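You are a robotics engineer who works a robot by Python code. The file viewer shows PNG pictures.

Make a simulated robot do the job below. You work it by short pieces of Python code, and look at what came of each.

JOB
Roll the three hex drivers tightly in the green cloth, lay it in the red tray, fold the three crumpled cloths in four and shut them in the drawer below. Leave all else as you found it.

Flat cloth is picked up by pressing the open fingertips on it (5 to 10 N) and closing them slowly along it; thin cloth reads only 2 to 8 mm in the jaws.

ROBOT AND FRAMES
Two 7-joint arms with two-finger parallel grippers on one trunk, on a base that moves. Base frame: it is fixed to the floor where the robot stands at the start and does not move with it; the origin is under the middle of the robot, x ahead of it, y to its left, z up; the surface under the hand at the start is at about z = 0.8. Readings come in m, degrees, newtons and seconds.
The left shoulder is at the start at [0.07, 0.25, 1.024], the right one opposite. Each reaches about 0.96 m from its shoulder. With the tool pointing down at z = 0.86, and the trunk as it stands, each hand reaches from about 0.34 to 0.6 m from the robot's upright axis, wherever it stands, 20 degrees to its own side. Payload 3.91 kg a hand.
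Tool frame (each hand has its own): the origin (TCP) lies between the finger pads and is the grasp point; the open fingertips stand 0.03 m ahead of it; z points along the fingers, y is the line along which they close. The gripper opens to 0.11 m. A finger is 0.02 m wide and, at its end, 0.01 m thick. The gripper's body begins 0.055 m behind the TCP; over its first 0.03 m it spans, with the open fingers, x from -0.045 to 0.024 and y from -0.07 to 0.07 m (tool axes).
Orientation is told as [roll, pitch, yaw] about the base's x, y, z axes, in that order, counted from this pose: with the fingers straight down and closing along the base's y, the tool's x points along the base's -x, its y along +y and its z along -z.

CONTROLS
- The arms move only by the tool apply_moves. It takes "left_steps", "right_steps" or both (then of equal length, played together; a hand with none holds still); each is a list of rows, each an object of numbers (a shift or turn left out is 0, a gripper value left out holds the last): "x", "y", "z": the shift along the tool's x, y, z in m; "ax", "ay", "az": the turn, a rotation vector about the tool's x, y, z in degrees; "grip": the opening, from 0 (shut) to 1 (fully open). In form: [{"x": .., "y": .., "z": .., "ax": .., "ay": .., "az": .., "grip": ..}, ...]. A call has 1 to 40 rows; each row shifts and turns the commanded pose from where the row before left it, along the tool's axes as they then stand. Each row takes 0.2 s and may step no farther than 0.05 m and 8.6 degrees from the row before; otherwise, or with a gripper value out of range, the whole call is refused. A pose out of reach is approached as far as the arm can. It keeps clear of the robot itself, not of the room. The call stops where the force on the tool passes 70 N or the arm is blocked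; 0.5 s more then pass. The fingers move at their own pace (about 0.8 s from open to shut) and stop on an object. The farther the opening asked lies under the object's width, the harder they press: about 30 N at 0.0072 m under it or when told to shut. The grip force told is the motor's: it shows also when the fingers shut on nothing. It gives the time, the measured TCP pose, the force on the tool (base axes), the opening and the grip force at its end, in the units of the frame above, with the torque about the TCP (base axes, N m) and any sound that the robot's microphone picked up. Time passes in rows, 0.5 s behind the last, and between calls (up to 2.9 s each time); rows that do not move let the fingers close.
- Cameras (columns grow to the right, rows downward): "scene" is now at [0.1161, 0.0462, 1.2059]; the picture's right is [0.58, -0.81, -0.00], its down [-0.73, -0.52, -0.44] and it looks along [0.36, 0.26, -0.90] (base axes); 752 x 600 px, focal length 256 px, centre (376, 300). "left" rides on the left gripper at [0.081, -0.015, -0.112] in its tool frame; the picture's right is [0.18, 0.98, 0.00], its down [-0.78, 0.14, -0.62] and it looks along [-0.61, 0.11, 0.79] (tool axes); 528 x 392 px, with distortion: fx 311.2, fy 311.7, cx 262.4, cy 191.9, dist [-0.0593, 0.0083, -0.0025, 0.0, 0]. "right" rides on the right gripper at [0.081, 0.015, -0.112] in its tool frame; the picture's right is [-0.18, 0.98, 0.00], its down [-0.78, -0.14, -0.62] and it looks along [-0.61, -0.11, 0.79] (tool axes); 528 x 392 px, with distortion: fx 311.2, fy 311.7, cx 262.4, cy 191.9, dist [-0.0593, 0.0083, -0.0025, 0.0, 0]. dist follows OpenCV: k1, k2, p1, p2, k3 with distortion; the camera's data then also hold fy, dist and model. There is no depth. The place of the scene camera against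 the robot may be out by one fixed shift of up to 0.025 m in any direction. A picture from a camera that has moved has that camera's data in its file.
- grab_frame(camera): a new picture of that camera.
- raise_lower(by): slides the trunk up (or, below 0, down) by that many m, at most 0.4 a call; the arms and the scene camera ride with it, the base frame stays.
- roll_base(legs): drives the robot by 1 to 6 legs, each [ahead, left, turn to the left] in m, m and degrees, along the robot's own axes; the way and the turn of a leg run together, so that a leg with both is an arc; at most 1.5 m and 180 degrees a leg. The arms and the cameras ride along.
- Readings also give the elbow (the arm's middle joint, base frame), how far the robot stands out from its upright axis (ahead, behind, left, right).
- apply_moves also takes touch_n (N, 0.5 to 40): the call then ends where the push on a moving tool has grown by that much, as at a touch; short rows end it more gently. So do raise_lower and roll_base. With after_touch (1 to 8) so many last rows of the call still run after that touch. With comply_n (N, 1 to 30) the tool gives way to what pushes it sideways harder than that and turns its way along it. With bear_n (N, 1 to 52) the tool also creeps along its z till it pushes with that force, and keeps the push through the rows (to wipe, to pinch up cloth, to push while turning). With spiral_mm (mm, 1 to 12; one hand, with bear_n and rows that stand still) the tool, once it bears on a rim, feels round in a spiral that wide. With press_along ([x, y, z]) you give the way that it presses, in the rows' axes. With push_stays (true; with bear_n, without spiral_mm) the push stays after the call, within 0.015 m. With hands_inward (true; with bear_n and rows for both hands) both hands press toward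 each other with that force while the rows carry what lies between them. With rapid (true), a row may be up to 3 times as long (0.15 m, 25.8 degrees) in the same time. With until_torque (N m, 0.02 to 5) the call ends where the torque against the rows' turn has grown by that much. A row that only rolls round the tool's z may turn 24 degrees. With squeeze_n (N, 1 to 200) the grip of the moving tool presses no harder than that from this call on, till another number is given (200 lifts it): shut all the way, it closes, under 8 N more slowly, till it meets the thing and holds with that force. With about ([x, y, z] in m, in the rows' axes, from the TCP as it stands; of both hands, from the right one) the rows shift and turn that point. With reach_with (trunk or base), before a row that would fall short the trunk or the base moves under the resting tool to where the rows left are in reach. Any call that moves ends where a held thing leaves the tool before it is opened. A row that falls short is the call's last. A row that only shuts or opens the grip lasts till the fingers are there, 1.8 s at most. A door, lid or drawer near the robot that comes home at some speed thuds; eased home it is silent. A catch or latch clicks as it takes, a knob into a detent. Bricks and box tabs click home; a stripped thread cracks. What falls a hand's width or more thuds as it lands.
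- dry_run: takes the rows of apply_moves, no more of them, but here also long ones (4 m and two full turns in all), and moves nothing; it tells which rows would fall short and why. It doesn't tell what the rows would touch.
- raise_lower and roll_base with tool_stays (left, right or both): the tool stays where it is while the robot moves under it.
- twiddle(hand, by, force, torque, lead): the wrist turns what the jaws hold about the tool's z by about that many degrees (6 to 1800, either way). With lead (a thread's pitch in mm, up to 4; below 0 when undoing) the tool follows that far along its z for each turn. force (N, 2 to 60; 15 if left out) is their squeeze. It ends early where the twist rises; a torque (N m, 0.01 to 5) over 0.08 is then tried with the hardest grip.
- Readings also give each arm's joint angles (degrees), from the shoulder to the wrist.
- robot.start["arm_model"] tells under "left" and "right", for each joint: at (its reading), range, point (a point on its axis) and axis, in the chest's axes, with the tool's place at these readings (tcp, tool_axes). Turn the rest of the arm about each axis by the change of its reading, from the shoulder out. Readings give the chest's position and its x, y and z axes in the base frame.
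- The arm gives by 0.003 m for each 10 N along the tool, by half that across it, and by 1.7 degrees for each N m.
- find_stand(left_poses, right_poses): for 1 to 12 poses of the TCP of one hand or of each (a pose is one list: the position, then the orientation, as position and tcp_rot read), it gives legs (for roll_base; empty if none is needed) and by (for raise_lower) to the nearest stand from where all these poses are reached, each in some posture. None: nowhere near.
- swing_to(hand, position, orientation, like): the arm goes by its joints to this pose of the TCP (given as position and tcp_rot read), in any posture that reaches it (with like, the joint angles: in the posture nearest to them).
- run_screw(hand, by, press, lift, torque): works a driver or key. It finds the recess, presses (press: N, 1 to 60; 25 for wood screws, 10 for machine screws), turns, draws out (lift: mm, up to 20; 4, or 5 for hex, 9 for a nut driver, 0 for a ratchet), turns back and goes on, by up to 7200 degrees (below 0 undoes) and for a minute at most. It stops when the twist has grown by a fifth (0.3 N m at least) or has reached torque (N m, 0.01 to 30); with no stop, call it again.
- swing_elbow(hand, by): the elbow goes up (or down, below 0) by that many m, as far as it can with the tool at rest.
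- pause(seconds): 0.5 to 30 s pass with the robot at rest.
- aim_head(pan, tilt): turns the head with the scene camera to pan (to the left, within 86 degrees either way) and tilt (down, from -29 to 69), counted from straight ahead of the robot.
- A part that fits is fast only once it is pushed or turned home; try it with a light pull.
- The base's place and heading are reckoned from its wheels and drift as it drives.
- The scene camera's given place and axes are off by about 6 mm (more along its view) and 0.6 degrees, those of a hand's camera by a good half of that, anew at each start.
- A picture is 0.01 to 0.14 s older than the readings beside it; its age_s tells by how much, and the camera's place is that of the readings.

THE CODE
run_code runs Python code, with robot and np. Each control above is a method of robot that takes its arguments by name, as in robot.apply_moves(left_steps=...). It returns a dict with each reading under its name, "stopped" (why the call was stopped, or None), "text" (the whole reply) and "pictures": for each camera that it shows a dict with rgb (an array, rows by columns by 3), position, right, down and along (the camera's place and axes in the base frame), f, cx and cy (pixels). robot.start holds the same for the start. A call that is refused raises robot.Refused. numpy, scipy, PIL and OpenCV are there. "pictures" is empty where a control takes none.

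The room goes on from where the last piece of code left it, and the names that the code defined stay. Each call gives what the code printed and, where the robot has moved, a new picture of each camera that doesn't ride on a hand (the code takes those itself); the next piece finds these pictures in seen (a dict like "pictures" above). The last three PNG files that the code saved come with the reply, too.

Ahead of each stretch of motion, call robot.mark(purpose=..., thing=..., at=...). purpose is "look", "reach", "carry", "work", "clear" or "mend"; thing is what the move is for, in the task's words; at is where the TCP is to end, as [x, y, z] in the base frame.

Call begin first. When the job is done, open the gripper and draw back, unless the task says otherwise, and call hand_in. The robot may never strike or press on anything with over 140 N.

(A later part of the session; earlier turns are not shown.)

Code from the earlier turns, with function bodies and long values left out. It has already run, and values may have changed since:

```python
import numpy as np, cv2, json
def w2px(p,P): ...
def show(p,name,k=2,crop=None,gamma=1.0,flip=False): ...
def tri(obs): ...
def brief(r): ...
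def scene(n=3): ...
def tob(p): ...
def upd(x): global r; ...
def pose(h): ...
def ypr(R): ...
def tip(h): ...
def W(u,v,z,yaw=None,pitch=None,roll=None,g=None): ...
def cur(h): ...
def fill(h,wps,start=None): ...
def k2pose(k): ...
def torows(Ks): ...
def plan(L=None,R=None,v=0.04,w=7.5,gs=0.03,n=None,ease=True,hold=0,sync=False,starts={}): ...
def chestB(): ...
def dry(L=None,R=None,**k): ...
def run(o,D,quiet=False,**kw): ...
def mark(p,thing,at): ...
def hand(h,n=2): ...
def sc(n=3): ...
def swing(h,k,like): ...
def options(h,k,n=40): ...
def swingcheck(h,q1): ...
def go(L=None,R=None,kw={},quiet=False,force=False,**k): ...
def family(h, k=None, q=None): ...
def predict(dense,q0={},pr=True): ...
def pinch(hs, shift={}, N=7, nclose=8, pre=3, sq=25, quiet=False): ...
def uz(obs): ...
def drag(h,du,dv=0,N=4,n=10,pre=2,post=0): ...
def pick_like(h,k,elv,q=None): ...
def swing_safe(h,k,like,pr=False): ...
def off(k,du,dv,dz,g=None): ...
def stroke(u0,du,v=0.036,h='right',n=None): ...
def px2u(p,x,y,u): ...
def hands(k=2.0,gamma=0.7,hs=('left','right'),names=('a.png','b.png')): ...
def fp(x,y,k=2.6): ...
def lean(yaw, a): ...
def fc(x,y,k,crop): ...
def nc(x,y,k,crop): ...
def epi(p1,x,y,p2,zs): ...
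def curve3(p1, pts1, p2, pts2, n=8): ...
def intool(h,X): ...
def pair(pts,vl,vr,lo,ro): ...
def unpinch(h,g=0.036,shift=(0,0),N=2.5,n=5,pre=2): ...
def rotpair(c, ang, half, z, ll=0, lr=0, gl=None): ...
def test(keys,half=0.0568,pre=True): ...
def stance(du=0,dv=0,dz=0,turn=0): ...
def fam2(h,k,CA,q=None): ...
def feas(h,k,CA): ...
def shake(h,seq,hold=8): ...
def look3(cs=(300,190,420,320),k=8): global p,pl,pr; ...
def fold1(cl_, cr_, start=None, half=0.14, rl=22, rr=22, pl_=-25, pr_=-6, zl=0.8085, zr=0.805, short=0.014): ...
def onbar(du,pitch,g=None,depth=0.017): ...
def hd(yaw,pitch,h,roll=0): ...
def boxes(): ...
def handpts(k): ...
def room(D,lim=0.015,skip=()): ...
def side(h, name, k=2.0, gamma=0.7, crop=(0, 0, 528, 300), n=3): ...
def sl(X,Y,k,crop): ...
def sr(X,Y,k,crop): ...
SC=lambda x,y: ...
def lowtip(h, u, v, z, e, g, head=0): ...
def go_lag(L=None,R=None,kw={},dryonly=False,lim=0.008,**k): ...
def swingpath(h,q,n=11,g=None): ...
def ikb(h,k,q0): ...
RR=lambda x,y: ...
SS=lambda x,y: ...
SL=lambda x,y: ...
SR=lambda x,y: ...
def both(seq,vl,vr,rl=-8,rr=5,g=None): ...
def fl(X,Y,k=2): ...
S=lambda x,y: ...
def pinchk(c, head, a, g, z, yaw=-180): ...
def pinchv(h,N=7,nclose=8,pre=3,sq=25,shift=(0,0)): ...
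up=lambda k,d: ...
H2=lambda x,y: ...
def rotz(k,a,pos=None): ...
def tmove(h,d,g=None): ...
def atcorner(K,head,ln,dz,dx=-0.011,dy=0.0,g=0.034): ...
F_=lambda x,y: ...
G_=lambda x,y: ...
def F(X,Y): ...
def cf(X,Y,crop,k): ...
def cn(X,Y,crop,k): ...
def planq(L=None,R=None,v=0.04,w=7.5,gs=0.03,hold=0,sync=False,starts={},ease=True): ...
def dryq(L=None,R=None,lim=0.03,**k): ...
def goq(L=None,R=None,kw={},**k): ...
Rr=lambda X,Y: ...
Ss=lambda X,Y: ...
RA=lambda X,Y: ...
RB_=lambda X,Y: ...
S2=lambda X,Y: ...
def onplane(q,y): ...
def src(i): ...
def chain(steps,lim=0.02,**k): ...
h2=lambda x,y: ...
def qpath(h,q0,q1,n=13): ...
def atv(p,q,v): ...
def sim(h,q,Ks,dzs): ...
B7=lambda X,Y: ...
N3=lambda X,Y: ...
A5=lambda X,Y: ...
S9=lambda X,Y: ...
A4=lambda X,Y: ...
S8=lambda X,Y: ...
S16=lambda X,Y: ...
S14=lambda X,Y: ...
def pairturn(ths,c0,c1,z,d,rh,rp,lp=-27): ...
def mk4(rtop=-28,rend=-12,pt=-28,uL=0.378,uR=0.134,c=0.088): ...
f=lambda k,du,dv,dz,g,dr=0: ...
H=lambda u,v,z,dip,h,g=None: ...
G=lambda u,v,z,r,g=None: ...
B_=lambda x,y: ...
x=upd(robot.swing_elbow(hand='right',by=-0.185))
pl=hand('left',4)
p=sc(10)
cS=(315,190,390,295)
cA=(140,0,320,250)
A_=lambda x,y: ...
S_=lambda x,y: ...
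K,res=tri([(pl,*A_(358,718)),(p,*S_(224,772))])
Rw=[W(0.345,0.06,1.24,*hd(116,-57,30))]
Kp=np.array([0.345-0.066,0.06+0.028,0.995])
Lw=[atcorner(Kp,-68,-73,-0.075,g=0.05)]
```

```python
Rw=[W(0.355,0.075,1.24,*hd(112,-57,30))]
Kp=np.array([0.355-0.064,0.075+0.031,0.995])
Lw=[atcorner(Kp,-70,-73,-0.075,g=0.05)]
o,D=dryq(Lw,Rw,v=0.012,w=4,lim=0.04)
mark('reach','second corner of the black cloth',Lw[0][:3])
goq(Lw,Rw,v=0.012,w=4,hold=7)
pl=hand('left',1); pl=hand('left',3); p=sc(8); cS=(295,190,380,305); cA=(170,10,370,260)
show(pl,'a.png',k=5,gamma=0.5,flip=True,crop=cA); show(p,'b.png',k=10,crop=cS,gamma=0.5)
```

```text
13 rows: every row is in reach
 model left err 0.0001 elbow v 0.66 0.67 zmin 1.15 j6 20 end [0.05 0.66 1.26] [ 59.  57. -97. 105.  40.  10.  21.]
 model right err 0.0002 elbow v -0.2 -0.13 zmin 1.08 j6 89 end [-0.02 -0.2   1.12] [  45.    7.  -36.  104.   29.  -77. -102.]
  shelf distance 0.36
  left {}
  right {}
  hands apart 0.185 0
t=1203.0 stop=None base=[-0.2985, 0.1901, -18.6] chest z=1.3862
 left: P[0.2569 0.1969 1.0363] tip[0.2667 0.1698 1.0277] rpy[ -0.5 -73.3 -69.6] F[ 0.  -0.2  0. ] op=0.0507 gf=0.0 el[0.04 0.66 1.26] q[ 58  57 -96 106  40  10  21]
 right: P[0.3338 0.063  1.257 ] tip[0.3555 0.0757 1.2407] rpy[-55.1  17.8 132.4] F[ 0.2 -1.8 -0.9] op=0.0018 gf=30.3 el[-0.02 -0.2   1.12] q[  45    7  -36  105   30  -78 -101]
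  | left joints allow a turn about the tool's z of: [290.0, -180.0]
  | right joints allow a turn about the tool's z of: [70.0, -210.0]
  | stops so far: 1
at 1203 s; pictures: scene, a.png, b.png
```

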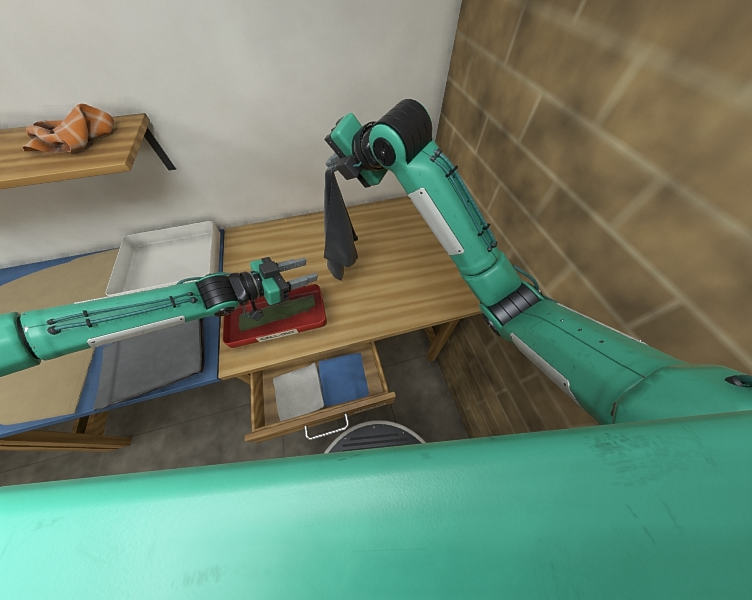

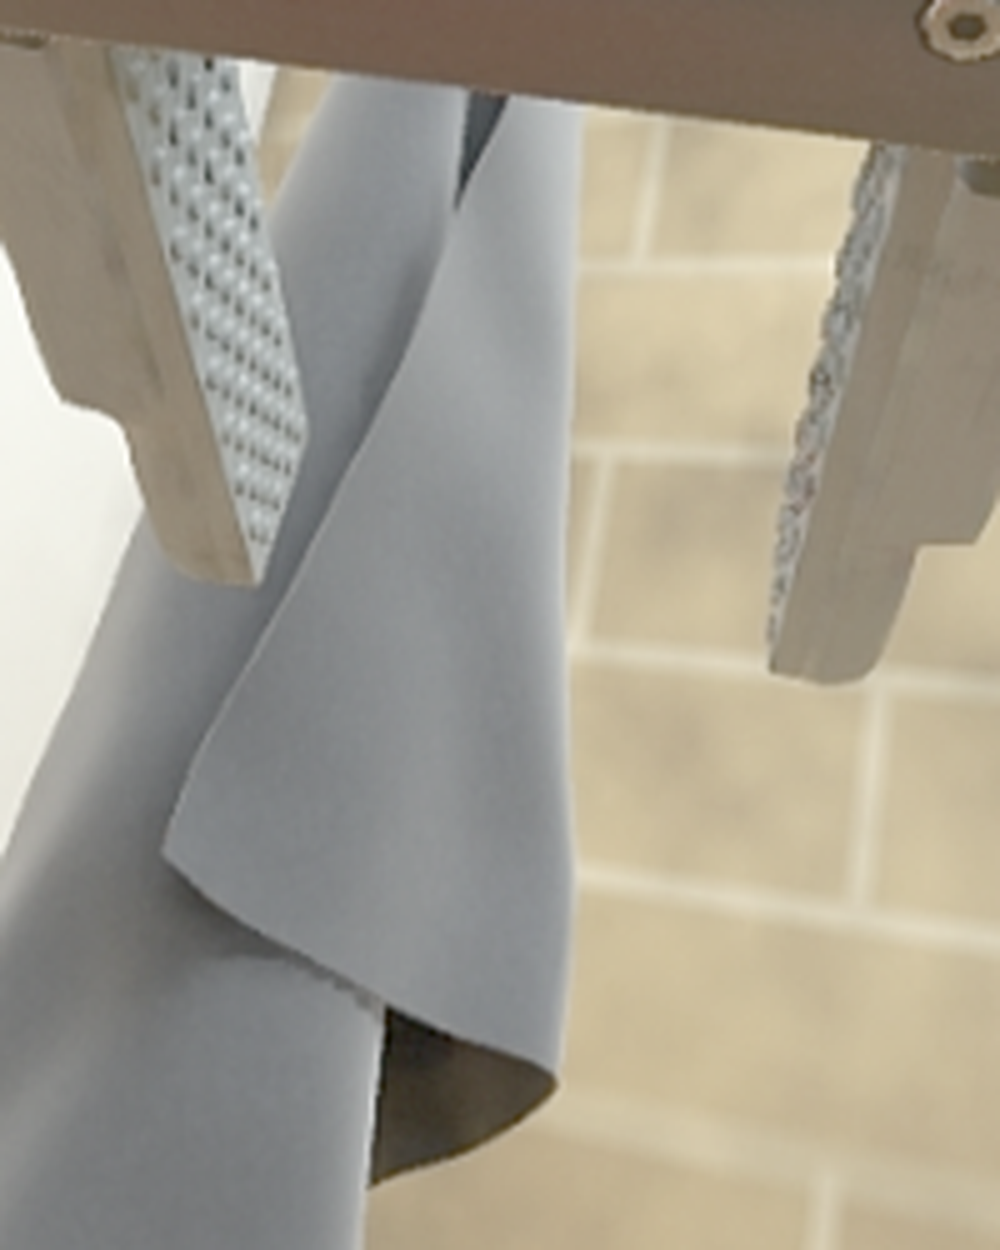

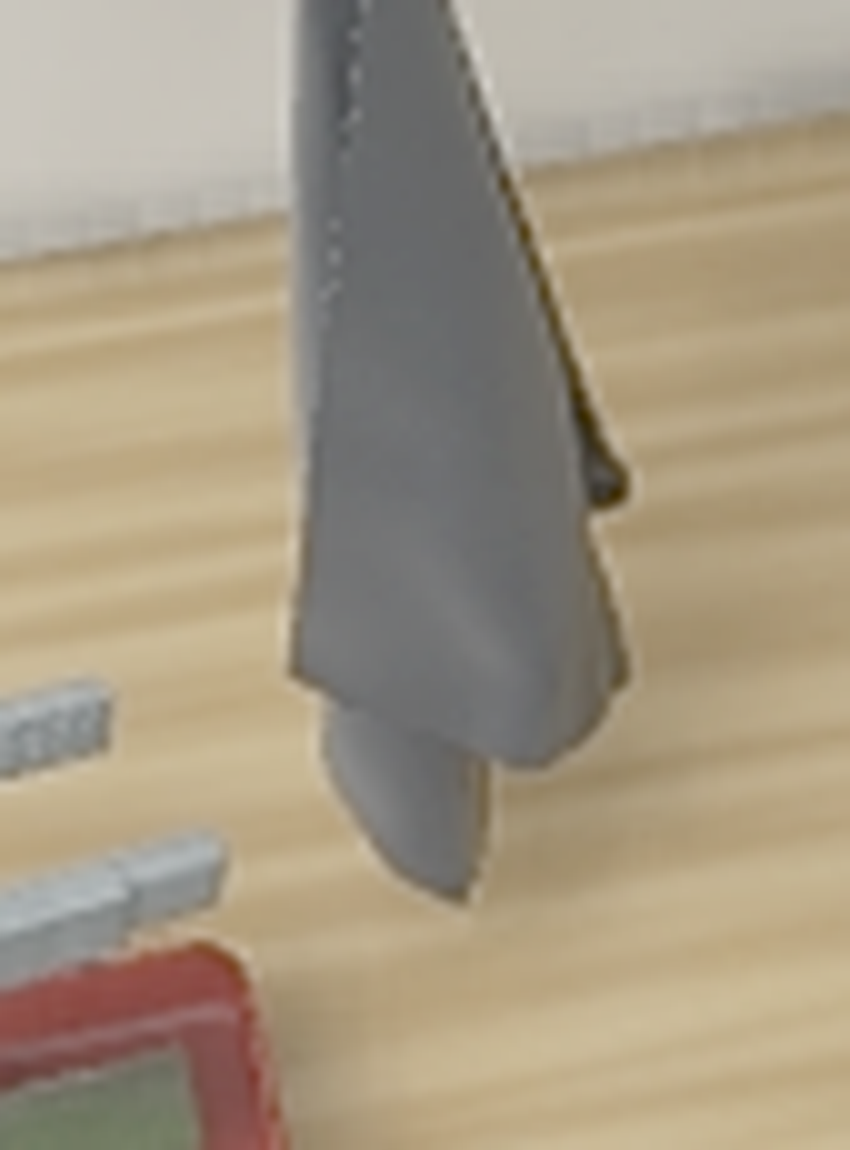

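```python
A_=lambda x,y: cf(x,y,cA,5); S_=lambda x,y: cn(x,y,cS,10)
K,res=tri([(pl,*A_(162,855)),(p,*S_(288,675))]); print(K.round(4),res)
print('bottom edge'); print(curve3(pl,[A_(162,855),A_(220,907),A_(300,957),A_(390,1007),A_(490,1045),A_(556,1078)],p,[S_(288,675),S_(340,705),S_(410,732),S_(480,755),S_(530,770),S_(590,735)],7).round(3))
print('side edge'); print(curve3(pl,[A_(162,855),A_(200,745),A_(280,600),A_(370,420),A_(455,215)],p,[S_(288,675),S_(300,560),S_(318,400),S_(335,250),S_(360,20)],6).round(3))
print('body silhouette',tri([(pl,*A_(372,1150)),(p,*S_(330,760))]))
for hd_ in (-90,-100,-110): 
    Lw=[atcorner(K,hd_,-73,-0.05,g=0.03),atcorner(K,hd_,-73,0.017,g=0.026)]
    print(hd_); o,D=dryq(Lw,None,v=0.015,w=5,lim=0.03)
```

```text
[0.3303 0.1334 0.992 ] [array([0.2, 0.2]), array([0.1, 0. ])]
bottom edge
[[0.33  0.133 0.992 0.027]
 [0.325 0.125 0.987 0.073]
 [0.319 0.116 0.983 0.03 ]
 [0.313 0.106 0.98  0.022]
 [0.307 0.095 0.977 0.032]
 [0.3   0.084 0.974 0.061]
 [0.294 0.072 0.971 0.655]]
side edge
[[0.33  0.133 0.992 0.145]
 [0.33  0.129 1.01  0.033]
 [0.326 0.125 1.029 0.055]
 [0.324 0.121 1.051 0.093]
 [0.322 0.115 1.074 0.029]
 [0.321 0.109 1.101 0.027]]
body silhouette (array([0.30394275, 0.12477234, 0.96838793]), [array([10.1, 13.2]), array([1.8, 3.1])])
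-90
11 rows: every row is in reach
 model left err 0.0002 elbow v 0.54 0.66 zmin 1.26 j6 44 end [0.15 0.54 1.31] [  78.   36. -123.   76.   26.   39.   44.]
  shelf distance 0.243
  left {}
-100
12 rows: every row is in reach
 model left err 0.0002 elbow v 0.51 0.66 zmin 1.26 j6 57 end [0.16 0.51 1.31] [  80.   31. -127.   68.   21.   52.   48.]
  shelf distance 0.213
  left {}
-110
14 rows: every row is in reach
 model left err 0.0002 elbow v 0.48 0.66 zmin 1.26 j6 71 end [0.17 0.48 1.31] [  80.   27. -130.   59.   17.   64.   50.]
  shelf distance 0.193
  left {}
at 1203 s; pictures: scene
```

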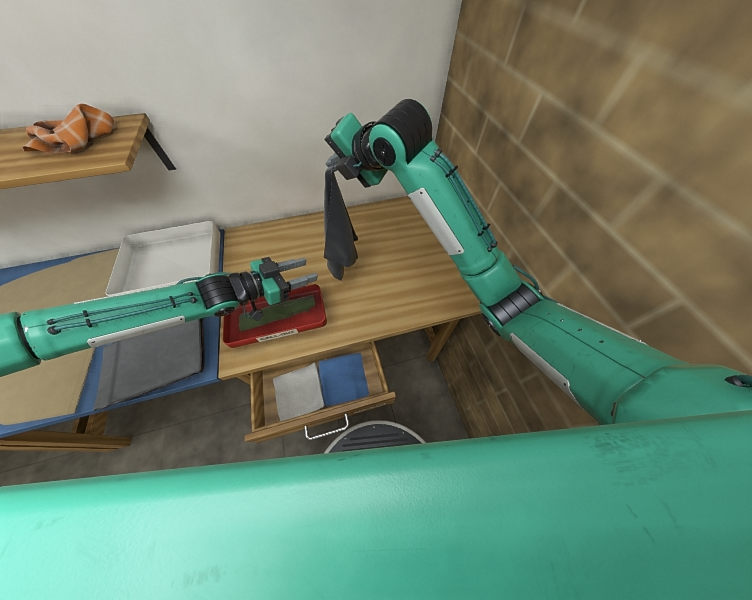

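```python
Lw=[W(0.31,0.182,1.022,*hd(0,-73,-92),0.04),atcorner(K,-114,-72,-0.04,g=0.028)]
o,D=dryq(Lw,None,v=0.015,w=5.5,lim=0.03)
mark('reach','second corner of the black cloth',Lw[-1][:3])
goq(Lw,None,v=0.015,w=5.5,hold=2)
pl=hand('left',4); p=sc(8); cA=(170,10,370,260)
show(pl,'a.png',k=5,gamma=0.5,flip=True,crop=cA); show(p,'b.png',k=10,crop=cS,gamma=0.5)
print('pred',((np.array([cA[2],cA[3]])-w2px(pl,K)-0.5)*5).round(),intool('left',K).round(4))
```

```text
10 rows: every row is in reach
 model left err 0.0001 elbow v 0.48 0.66 zmin 1.26 j6 74 end [0.17 0.48 1.32] [  81.   28. -131.   53.   13.   74.   52.]
  shelf distance 0.196
  left {}
t=1205.5 stop=None base=[-0.2985, 0.1901, -18.6] chest z=1.3867
 left: P[0.3562 0.1913 1.0249] tip[0.3446 0.1652 1.0155] rpy[  -0.8  -71.8 -113.1] F[-0.2 -0.3 -0.4] op=0.0276 gf=0.1 el[0.16 0.5  1.31] q[  79   30 -124   55    7   72   56]
 right: P[0.3334 0.0632 1.2569] tip[0.3551 0.0759 1.2406] rpy[-55.1  17.8 132.4] F[ 0.5 -1.3 -1.1] op=0.0018 gf=30.3 el[-0.02 -0.2   1.12] q[  45    7  -36  105   30  -78 -101]
  | left joints allow a turn about the tool's z of: [250.0, -120.0]
  | stops so far: 1
pred [514. 803.] [ 0.0115 -0.0001  0.0405]
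at 1206 s; pictures: scene, a.png, b.png
```

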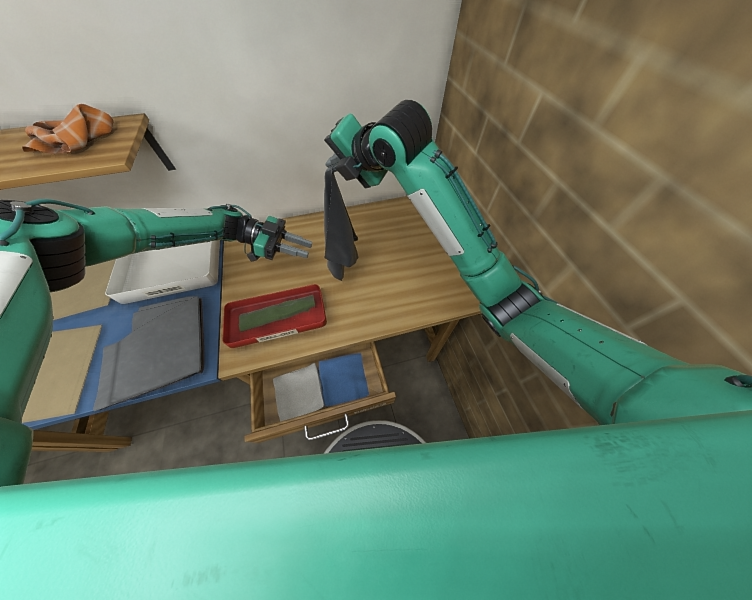

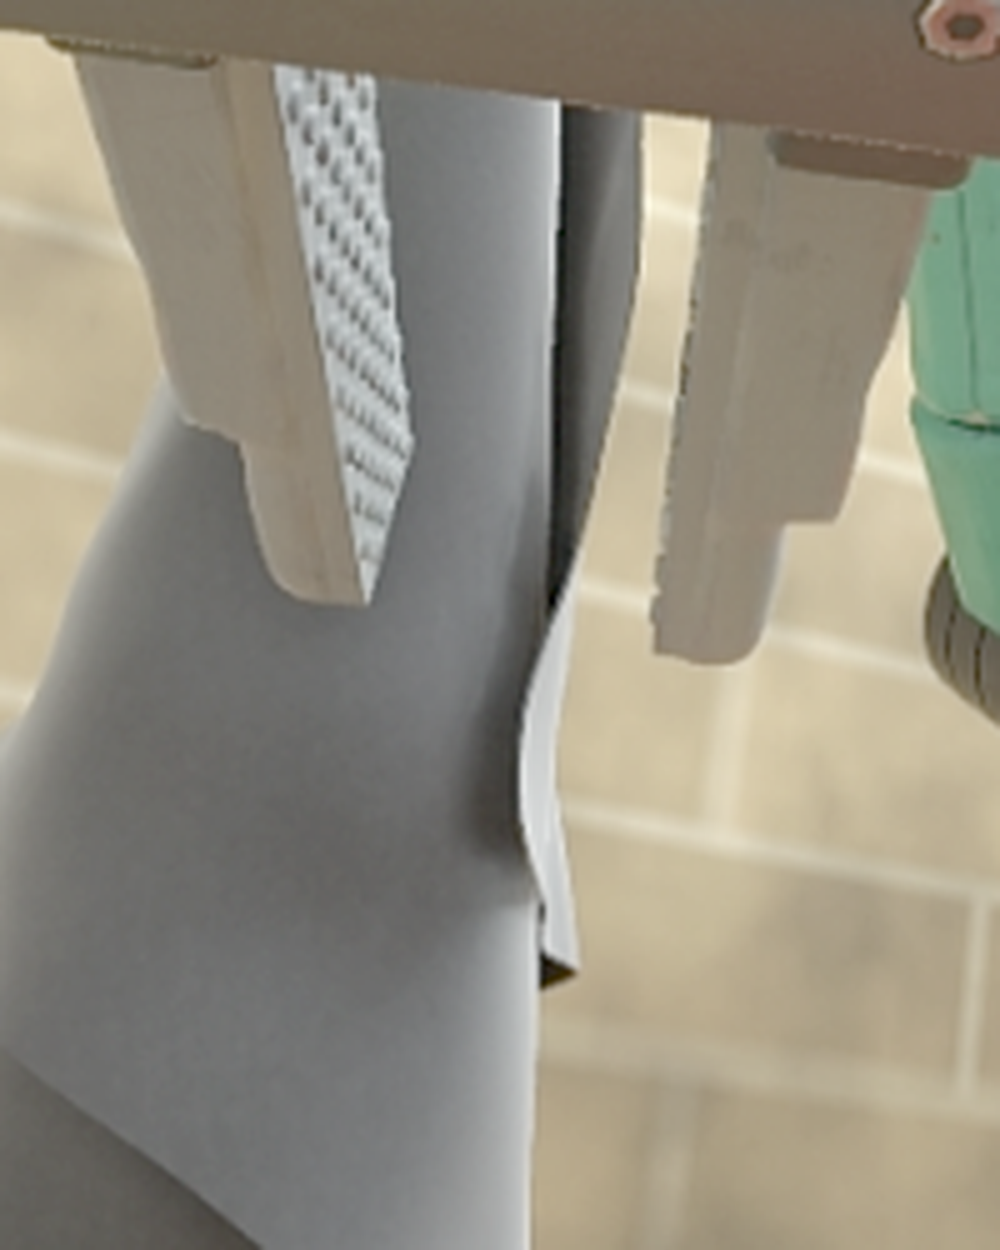

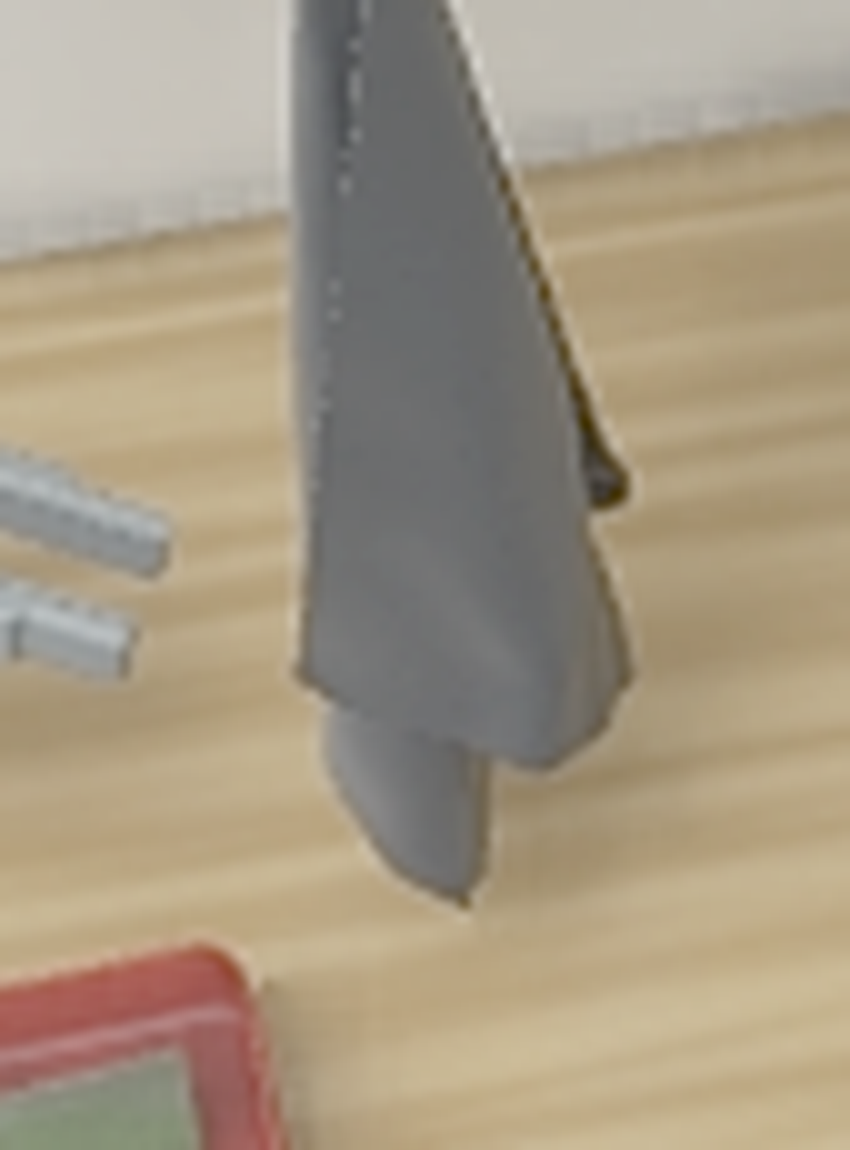

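```python
Lw=[atcorner(K+[-0.001,0,0],-116,-72,-0.005,g=0.021),atcorner(K+[-0.001,0,0],-117,-72,0.018,g=0.02)]
mark('reach','second corner of the black cloth',Lw[-1][:3])
goq(Lw,None,v=0.01,hold=2)
pl=hand('left',3); p=sc(8)
show(pl,'a.png',k=5,gamma=0.5,flip=True,crop=cA); show(p,'b.png',k=10,crop=cS,gamma=0.5)
print('pred',((np.array([cA[2],cA[3]])-w2px(pl,K)-0.5)*5).round(),intool('left',K).round(4))
```

```text
t=1207.8 stop=None base=[-0.2985, 0.1901, -18.6] chest z=1.3866
 left: P[0.3327 0.14   1.0056] tip[0.3199 0.1145 0.9964] rpy[   1.4  -72.1 -118.2] F[ 0.1  0.2 -0.4] op=0.0186 gf=0.0 el[0.17 0.47 1.29] q[  77   26 -122   55    6   70   54]
 right: P[0.3335 0.0629 1.2568] tip[0.3552 0.0756 1.2405] rpy[-55.1  17.8 132.4] F[ 0.6 -1.3 -1.1] op=0.0018 gf=30.2 el[-0.02 -0.2   1.12] q[  45    7  -36  105   30  -78 -101]
  | left joints allow a turn about the tool's z of: [250.0, -120.0]
  | stops so far: 1
pred [498. 545.] [ 0.0108  0.0007 -0.0192]
at 1208 s; pictures: scene, a.png, b.png
```

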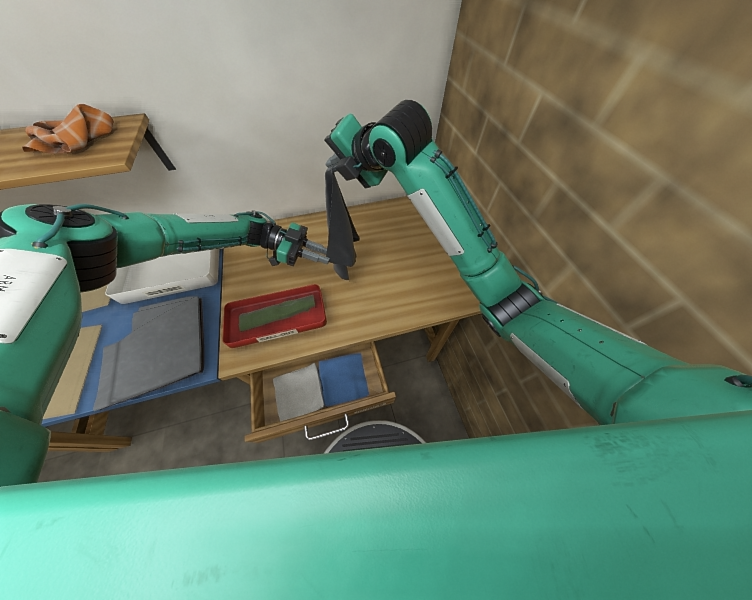

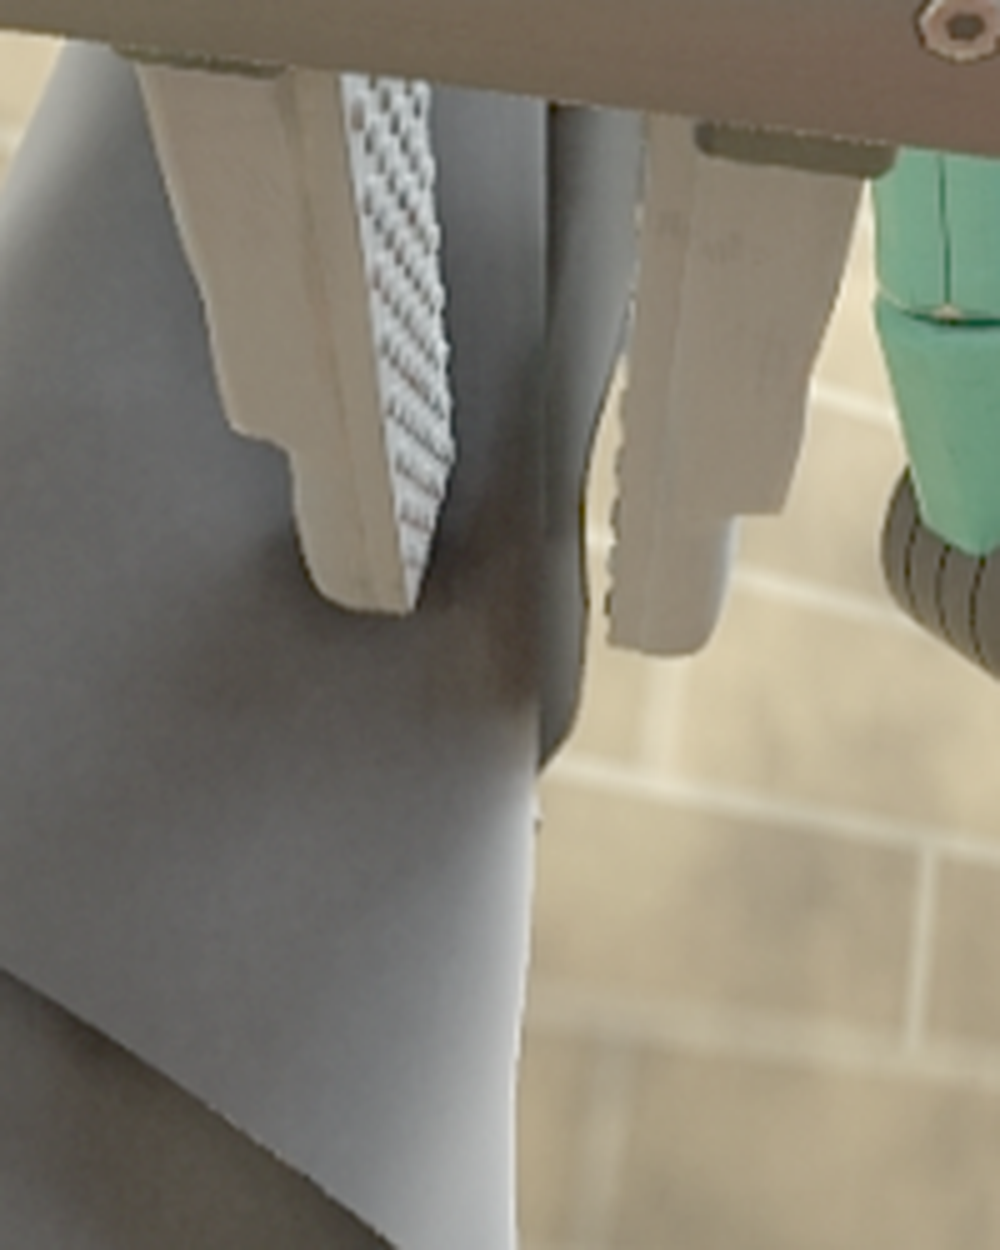

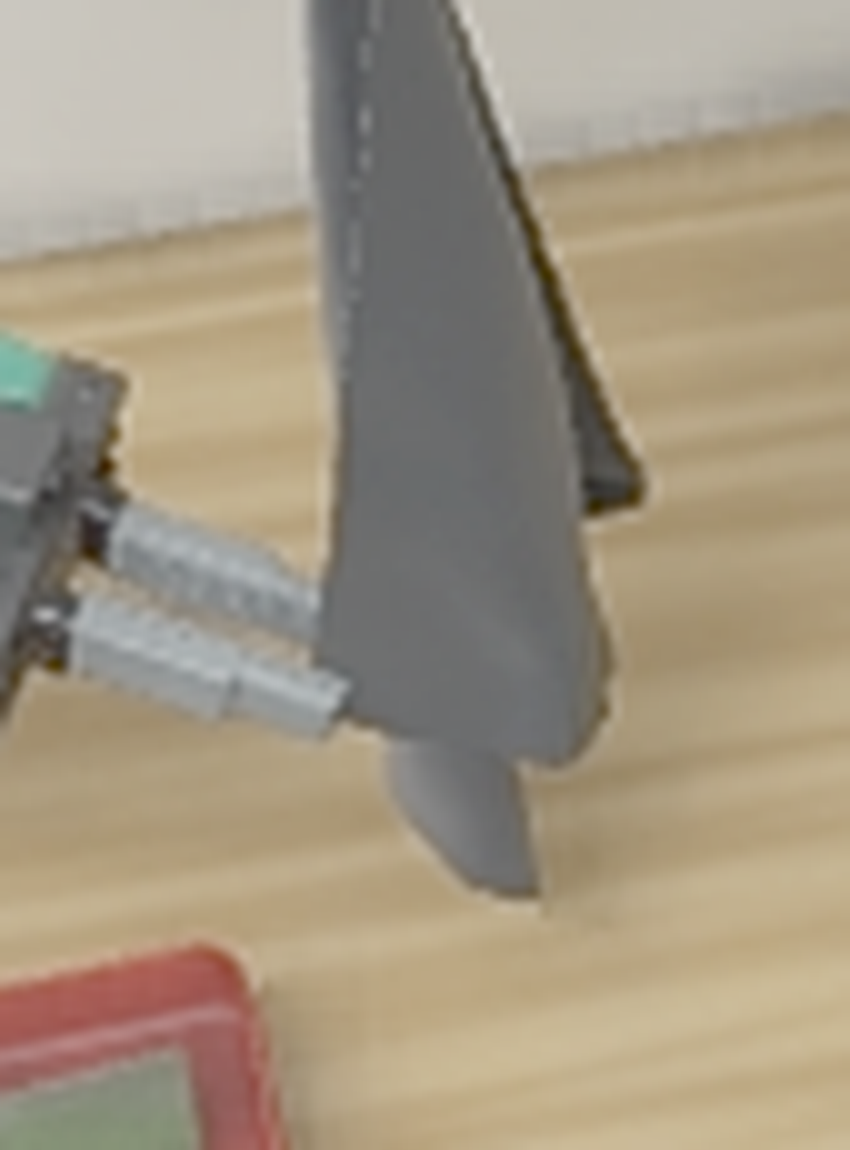

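```python
import inspect
for h in ['left','right']:
    print(h, np.round(cur(h),4) if not isinstance(cur(h),dict) else cur(h))
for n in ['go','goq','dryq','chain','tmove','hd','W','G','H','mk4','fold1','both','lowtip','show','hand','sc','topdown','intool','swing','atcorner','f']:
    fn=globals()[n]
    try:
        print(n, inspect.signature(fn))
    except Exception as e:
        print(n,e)
pl=hand('left','a_l'); pr=hand('right','a_r'); ps=sc('a_s')
```

```text
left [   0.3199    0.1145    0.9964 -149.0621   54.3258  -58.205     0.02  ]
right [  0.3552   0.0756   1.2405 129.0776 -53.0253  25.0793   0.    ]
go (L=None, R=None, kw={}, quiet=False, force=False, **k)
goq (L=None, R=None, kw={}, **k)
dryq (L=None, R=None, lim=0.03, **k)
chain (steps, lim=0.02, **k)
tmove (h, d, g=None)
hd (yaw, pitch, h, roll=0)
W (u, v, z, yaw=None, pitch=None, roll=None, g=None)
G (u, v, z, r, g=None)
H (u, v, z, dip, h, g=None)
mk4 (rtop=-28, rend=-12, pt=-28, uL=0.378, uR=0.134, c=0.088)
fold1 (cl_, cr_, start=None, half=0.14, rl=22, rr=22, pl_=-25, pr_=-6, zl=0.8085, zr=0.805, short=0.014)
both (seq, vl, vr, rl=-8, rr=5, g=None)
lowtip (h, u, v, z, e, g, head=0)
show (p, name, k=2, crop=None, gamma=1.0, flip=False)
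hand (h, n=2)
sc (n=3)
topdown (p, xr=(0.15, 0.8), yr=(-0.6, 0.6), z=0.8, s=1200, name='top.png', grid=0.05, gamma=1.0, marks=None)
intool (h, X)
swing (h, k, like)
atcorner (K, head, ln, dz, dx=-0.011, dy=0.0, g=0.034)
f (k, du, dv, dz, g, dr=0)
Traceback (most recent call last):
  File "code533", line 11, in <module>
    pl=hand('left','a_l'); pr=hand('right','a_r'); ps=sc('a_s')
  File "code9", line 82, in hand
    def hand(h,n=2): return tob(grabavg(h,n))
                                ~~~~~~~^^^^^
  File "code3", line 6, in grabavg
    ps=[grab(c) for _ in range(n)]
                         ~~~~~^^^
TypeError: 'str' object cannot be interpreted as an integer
at 1208 s; pictures: none, as the robot has not moved
```

```python
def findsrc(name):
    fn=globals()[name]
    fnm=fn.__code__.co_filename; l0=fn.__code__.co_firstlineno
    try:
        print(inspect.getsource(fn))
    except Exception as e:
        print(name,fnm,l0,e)
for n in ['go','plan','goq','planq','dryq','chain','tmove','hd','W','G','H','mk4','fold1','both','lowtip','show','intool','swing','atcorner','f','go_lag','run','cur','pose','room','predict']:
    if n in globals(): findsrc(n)
```

```text
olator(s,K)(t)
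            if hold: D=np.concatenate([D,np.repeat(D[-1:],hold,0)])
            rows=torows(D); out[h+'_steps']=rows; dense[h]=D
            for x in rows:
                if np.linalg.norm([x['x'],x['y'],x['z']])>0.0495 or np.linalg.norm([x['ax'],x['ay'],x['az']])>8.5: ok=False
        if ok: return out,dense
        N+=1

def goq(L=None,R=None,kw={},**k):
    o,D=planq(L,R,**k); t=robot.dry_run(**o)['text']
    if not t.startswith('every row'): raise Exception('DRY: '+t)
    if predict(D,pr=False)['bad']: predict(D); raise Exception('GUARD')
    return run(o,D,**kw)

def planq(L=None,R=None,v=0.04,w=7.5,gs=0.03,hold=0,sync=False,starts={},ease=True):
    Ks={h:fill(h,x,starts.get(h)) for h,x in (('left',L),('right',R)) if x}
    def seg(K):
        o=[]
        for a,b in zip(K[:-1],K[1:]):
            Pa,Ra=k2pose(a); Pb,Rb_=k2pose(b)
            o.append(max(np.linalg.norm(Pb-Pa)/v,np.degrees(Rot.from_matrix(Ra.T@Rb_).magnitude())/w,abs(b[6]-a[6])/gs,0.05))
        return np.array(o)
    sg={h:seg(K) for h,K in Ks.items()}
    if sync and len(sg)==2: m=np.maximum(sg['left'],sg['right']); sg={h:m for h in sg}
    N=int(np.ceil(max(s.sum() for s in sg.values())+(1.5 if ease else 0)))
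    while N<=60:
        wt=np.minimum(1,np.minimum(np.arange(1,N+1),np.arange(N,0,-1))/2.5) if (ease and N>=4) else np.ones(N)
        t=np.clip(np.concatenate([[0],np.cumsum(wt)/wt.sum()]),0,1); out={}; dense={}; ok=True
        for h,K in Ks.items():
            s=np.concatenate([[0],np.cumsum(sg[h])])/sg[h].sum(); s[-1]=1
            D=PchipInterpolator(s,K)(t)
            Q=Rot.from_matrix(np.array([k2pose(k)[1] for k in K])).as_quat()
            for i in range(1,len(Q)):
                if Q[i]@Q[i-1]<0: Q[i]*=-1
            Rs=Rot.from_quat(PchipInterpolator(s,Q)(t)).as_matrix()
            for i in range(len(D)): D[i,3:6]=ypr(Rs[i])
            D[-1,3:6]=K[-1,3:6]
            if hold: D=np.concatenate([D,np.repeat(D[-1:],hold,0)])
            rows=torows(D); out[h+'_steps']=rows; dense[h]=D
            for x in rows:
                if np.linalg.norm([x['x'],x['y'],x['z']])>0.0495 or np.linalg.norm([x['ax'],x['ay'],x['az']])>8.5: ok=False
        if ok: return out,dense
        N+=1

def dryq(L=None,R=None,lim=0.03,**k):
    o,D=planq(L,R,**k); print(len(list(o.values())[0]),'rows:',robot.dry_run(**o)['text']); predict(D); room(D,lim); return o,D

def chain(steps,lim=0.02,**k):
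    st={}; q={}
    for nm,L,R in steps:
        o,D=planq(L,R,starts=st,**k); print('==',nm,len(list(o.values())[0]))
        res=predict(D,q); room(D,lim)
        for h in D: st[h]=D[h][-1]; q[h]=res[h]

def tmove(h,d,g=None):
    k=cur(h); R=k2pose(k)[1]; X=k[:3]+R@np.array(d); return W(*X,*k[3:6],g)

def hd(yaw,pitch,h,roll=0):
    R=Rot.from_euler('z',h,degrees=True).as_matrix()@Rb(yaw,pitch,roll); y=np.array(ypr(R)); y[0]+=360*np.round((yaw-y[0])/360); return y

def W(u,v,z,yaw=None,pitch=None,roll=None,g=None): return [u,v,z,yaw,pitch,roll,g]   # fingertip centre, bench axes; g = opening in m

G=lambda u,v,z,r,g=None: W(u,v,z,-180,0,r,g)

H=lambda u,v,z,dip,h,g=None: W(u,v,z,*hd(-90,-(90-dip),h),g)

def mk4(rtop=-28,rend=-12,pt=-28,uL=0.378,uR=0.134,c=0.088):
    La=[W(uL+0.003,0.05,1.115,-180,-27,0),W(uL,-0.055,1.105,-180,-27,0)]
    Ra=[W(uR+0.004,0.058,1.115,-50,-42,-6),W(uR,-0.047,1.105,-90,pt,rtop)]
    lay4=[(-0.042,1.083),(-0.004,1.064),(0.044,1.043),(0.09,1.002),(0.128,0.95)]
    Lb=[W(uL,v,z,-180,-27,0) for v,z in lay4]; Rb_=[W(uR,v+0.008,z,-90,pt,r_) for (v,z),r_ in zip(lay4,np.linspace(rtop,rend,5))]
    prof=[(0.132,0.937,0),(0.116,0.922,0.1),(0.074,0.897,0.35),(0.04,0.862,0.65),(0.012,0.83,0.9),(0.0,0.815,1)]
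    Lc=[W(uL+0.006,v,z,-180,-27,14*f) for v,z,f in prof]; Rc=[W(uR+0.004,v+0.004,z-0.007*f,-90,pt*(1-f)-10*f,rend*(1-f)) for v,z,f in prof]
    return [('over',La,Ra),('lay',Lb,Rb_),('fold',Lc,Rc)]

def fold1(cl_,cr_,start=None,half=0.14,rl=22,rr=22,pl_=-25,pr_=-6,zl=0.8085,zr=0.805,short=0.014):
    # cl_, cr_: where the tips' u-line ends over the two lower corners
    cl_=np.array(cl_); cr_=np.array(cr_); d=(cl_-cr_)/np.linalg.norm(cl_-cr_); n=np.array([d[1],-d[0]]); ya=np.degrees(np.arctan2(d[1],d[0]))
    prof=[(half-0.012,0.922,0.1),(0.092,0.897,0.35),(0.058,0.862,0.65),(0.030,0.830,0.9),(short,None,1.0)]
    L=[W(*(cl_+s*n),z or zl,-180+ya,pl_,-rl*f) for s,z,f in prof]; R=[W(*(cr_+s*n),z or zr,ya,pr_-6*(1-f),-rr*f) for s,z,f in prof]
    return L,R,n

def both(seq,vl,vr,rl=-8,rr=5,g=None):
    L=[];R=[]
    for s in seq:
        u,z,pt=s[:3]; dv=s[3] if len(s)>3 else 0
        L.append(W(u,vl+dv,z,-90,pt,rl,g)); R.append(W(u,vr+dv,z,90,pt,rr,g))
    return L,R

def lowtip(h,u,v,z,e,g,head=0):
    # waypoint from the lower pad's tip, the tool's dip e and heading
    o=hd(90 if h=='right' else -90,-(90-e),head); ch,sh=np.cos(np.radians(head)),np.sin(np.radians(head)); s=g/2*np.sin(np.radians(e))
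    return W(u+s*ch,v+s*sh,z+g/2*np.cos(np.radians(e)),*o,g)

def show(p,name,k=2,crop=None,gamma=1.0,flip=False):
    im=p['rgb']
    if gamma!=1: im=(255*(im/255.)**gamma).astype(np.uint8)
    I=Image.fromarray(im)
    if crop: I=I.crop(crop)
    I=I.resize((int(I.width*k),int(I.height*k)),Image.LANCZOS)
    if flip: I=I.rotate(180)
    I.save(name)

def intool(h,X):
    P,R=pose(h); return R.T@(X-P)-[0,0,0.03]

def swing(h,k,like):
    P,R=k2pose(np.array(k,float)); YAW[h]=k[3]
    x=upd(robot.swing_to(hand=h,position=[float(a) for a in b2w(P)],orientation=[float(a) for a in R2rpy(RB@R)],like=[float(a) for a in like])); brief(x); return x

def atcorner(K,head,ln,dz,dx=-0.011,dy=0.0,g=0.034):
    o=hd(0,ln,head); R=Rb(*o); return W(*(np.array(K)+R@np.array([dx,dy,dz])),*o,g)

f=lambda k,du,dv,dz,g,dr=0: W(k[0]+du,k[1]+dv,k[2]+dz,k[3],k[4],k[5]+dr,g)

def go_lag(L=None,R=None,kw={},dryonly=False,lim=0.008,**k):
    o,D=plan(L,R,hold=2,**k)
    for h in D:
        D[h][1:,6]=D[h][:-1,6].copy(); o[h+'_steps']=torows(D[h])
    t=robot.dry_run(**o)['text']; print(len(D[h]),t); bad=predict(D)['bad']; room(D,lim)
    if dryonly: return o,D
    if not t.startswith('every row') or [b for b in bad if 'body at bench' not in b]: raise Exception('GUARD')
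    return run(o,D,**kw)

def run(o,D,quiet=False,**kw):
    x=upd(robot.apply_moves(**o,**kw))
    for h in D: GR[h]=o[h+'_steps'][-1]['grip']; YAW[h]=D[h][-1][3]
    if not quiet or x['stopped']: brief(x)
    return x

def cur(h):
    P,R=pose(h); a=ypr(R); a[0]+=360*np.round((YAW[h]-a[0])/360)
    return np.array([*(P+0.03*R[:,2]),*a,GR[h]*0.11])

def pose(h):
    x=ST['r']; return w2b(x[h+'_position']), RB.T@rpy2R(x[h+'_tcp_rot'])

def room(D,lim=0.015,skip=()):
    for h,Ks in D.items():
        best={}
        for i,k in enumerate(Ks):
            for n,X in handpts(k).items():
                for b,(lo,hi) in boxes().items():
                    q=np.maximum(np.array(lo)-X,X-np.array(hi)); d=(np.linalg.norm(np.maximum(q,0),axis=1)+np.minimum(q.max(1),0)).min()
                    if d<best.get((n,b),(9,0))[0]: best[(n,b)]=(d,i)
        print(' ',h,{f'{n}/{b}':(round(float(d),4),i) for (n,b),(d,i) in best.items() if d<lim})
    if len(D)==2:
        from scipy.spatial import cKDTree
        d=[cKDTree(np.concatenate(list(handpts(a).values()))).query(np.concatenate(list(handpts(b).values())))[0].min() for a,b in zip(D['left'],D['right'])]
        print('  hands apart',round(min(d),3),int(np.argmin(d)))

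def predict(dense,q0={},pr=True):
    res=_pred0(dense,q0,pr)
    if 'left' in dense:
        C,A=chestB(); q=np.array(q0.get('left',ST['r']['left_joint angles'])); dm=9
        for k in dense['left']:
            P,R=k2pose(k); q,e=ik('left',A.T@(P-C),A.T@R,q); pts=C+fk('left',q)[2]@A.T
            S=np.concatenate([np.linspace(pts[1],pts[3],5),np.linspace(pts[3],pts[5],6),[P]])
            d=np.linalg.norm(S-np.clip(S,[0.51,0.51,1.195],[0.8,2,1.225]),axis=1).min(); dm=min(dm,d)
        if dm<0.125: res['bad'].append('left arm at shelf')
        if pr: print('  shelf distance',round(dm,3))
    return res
at 1208 s; pictures: none, as the robot has not moved
```

```python
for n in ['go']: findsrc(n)
pl=hand('left',4); pr=hand('right',3); ps=sc(3)
show(pl,'a.png',k=2,gamma=0.55); show(ps,'b.png',k=2,gamma=0.6); show(pr,'c.png',k=2,gamma=0.55)
```

```text
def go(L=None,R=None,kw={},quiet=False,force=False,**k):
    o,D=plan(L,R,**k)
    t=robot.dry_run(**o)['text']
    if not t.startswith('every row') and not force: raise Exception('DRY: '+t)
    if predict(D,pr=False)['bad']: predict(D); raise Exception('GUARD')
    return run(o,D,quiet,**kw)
at 1208 s; pictures: a.png, b.png, c.png
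```

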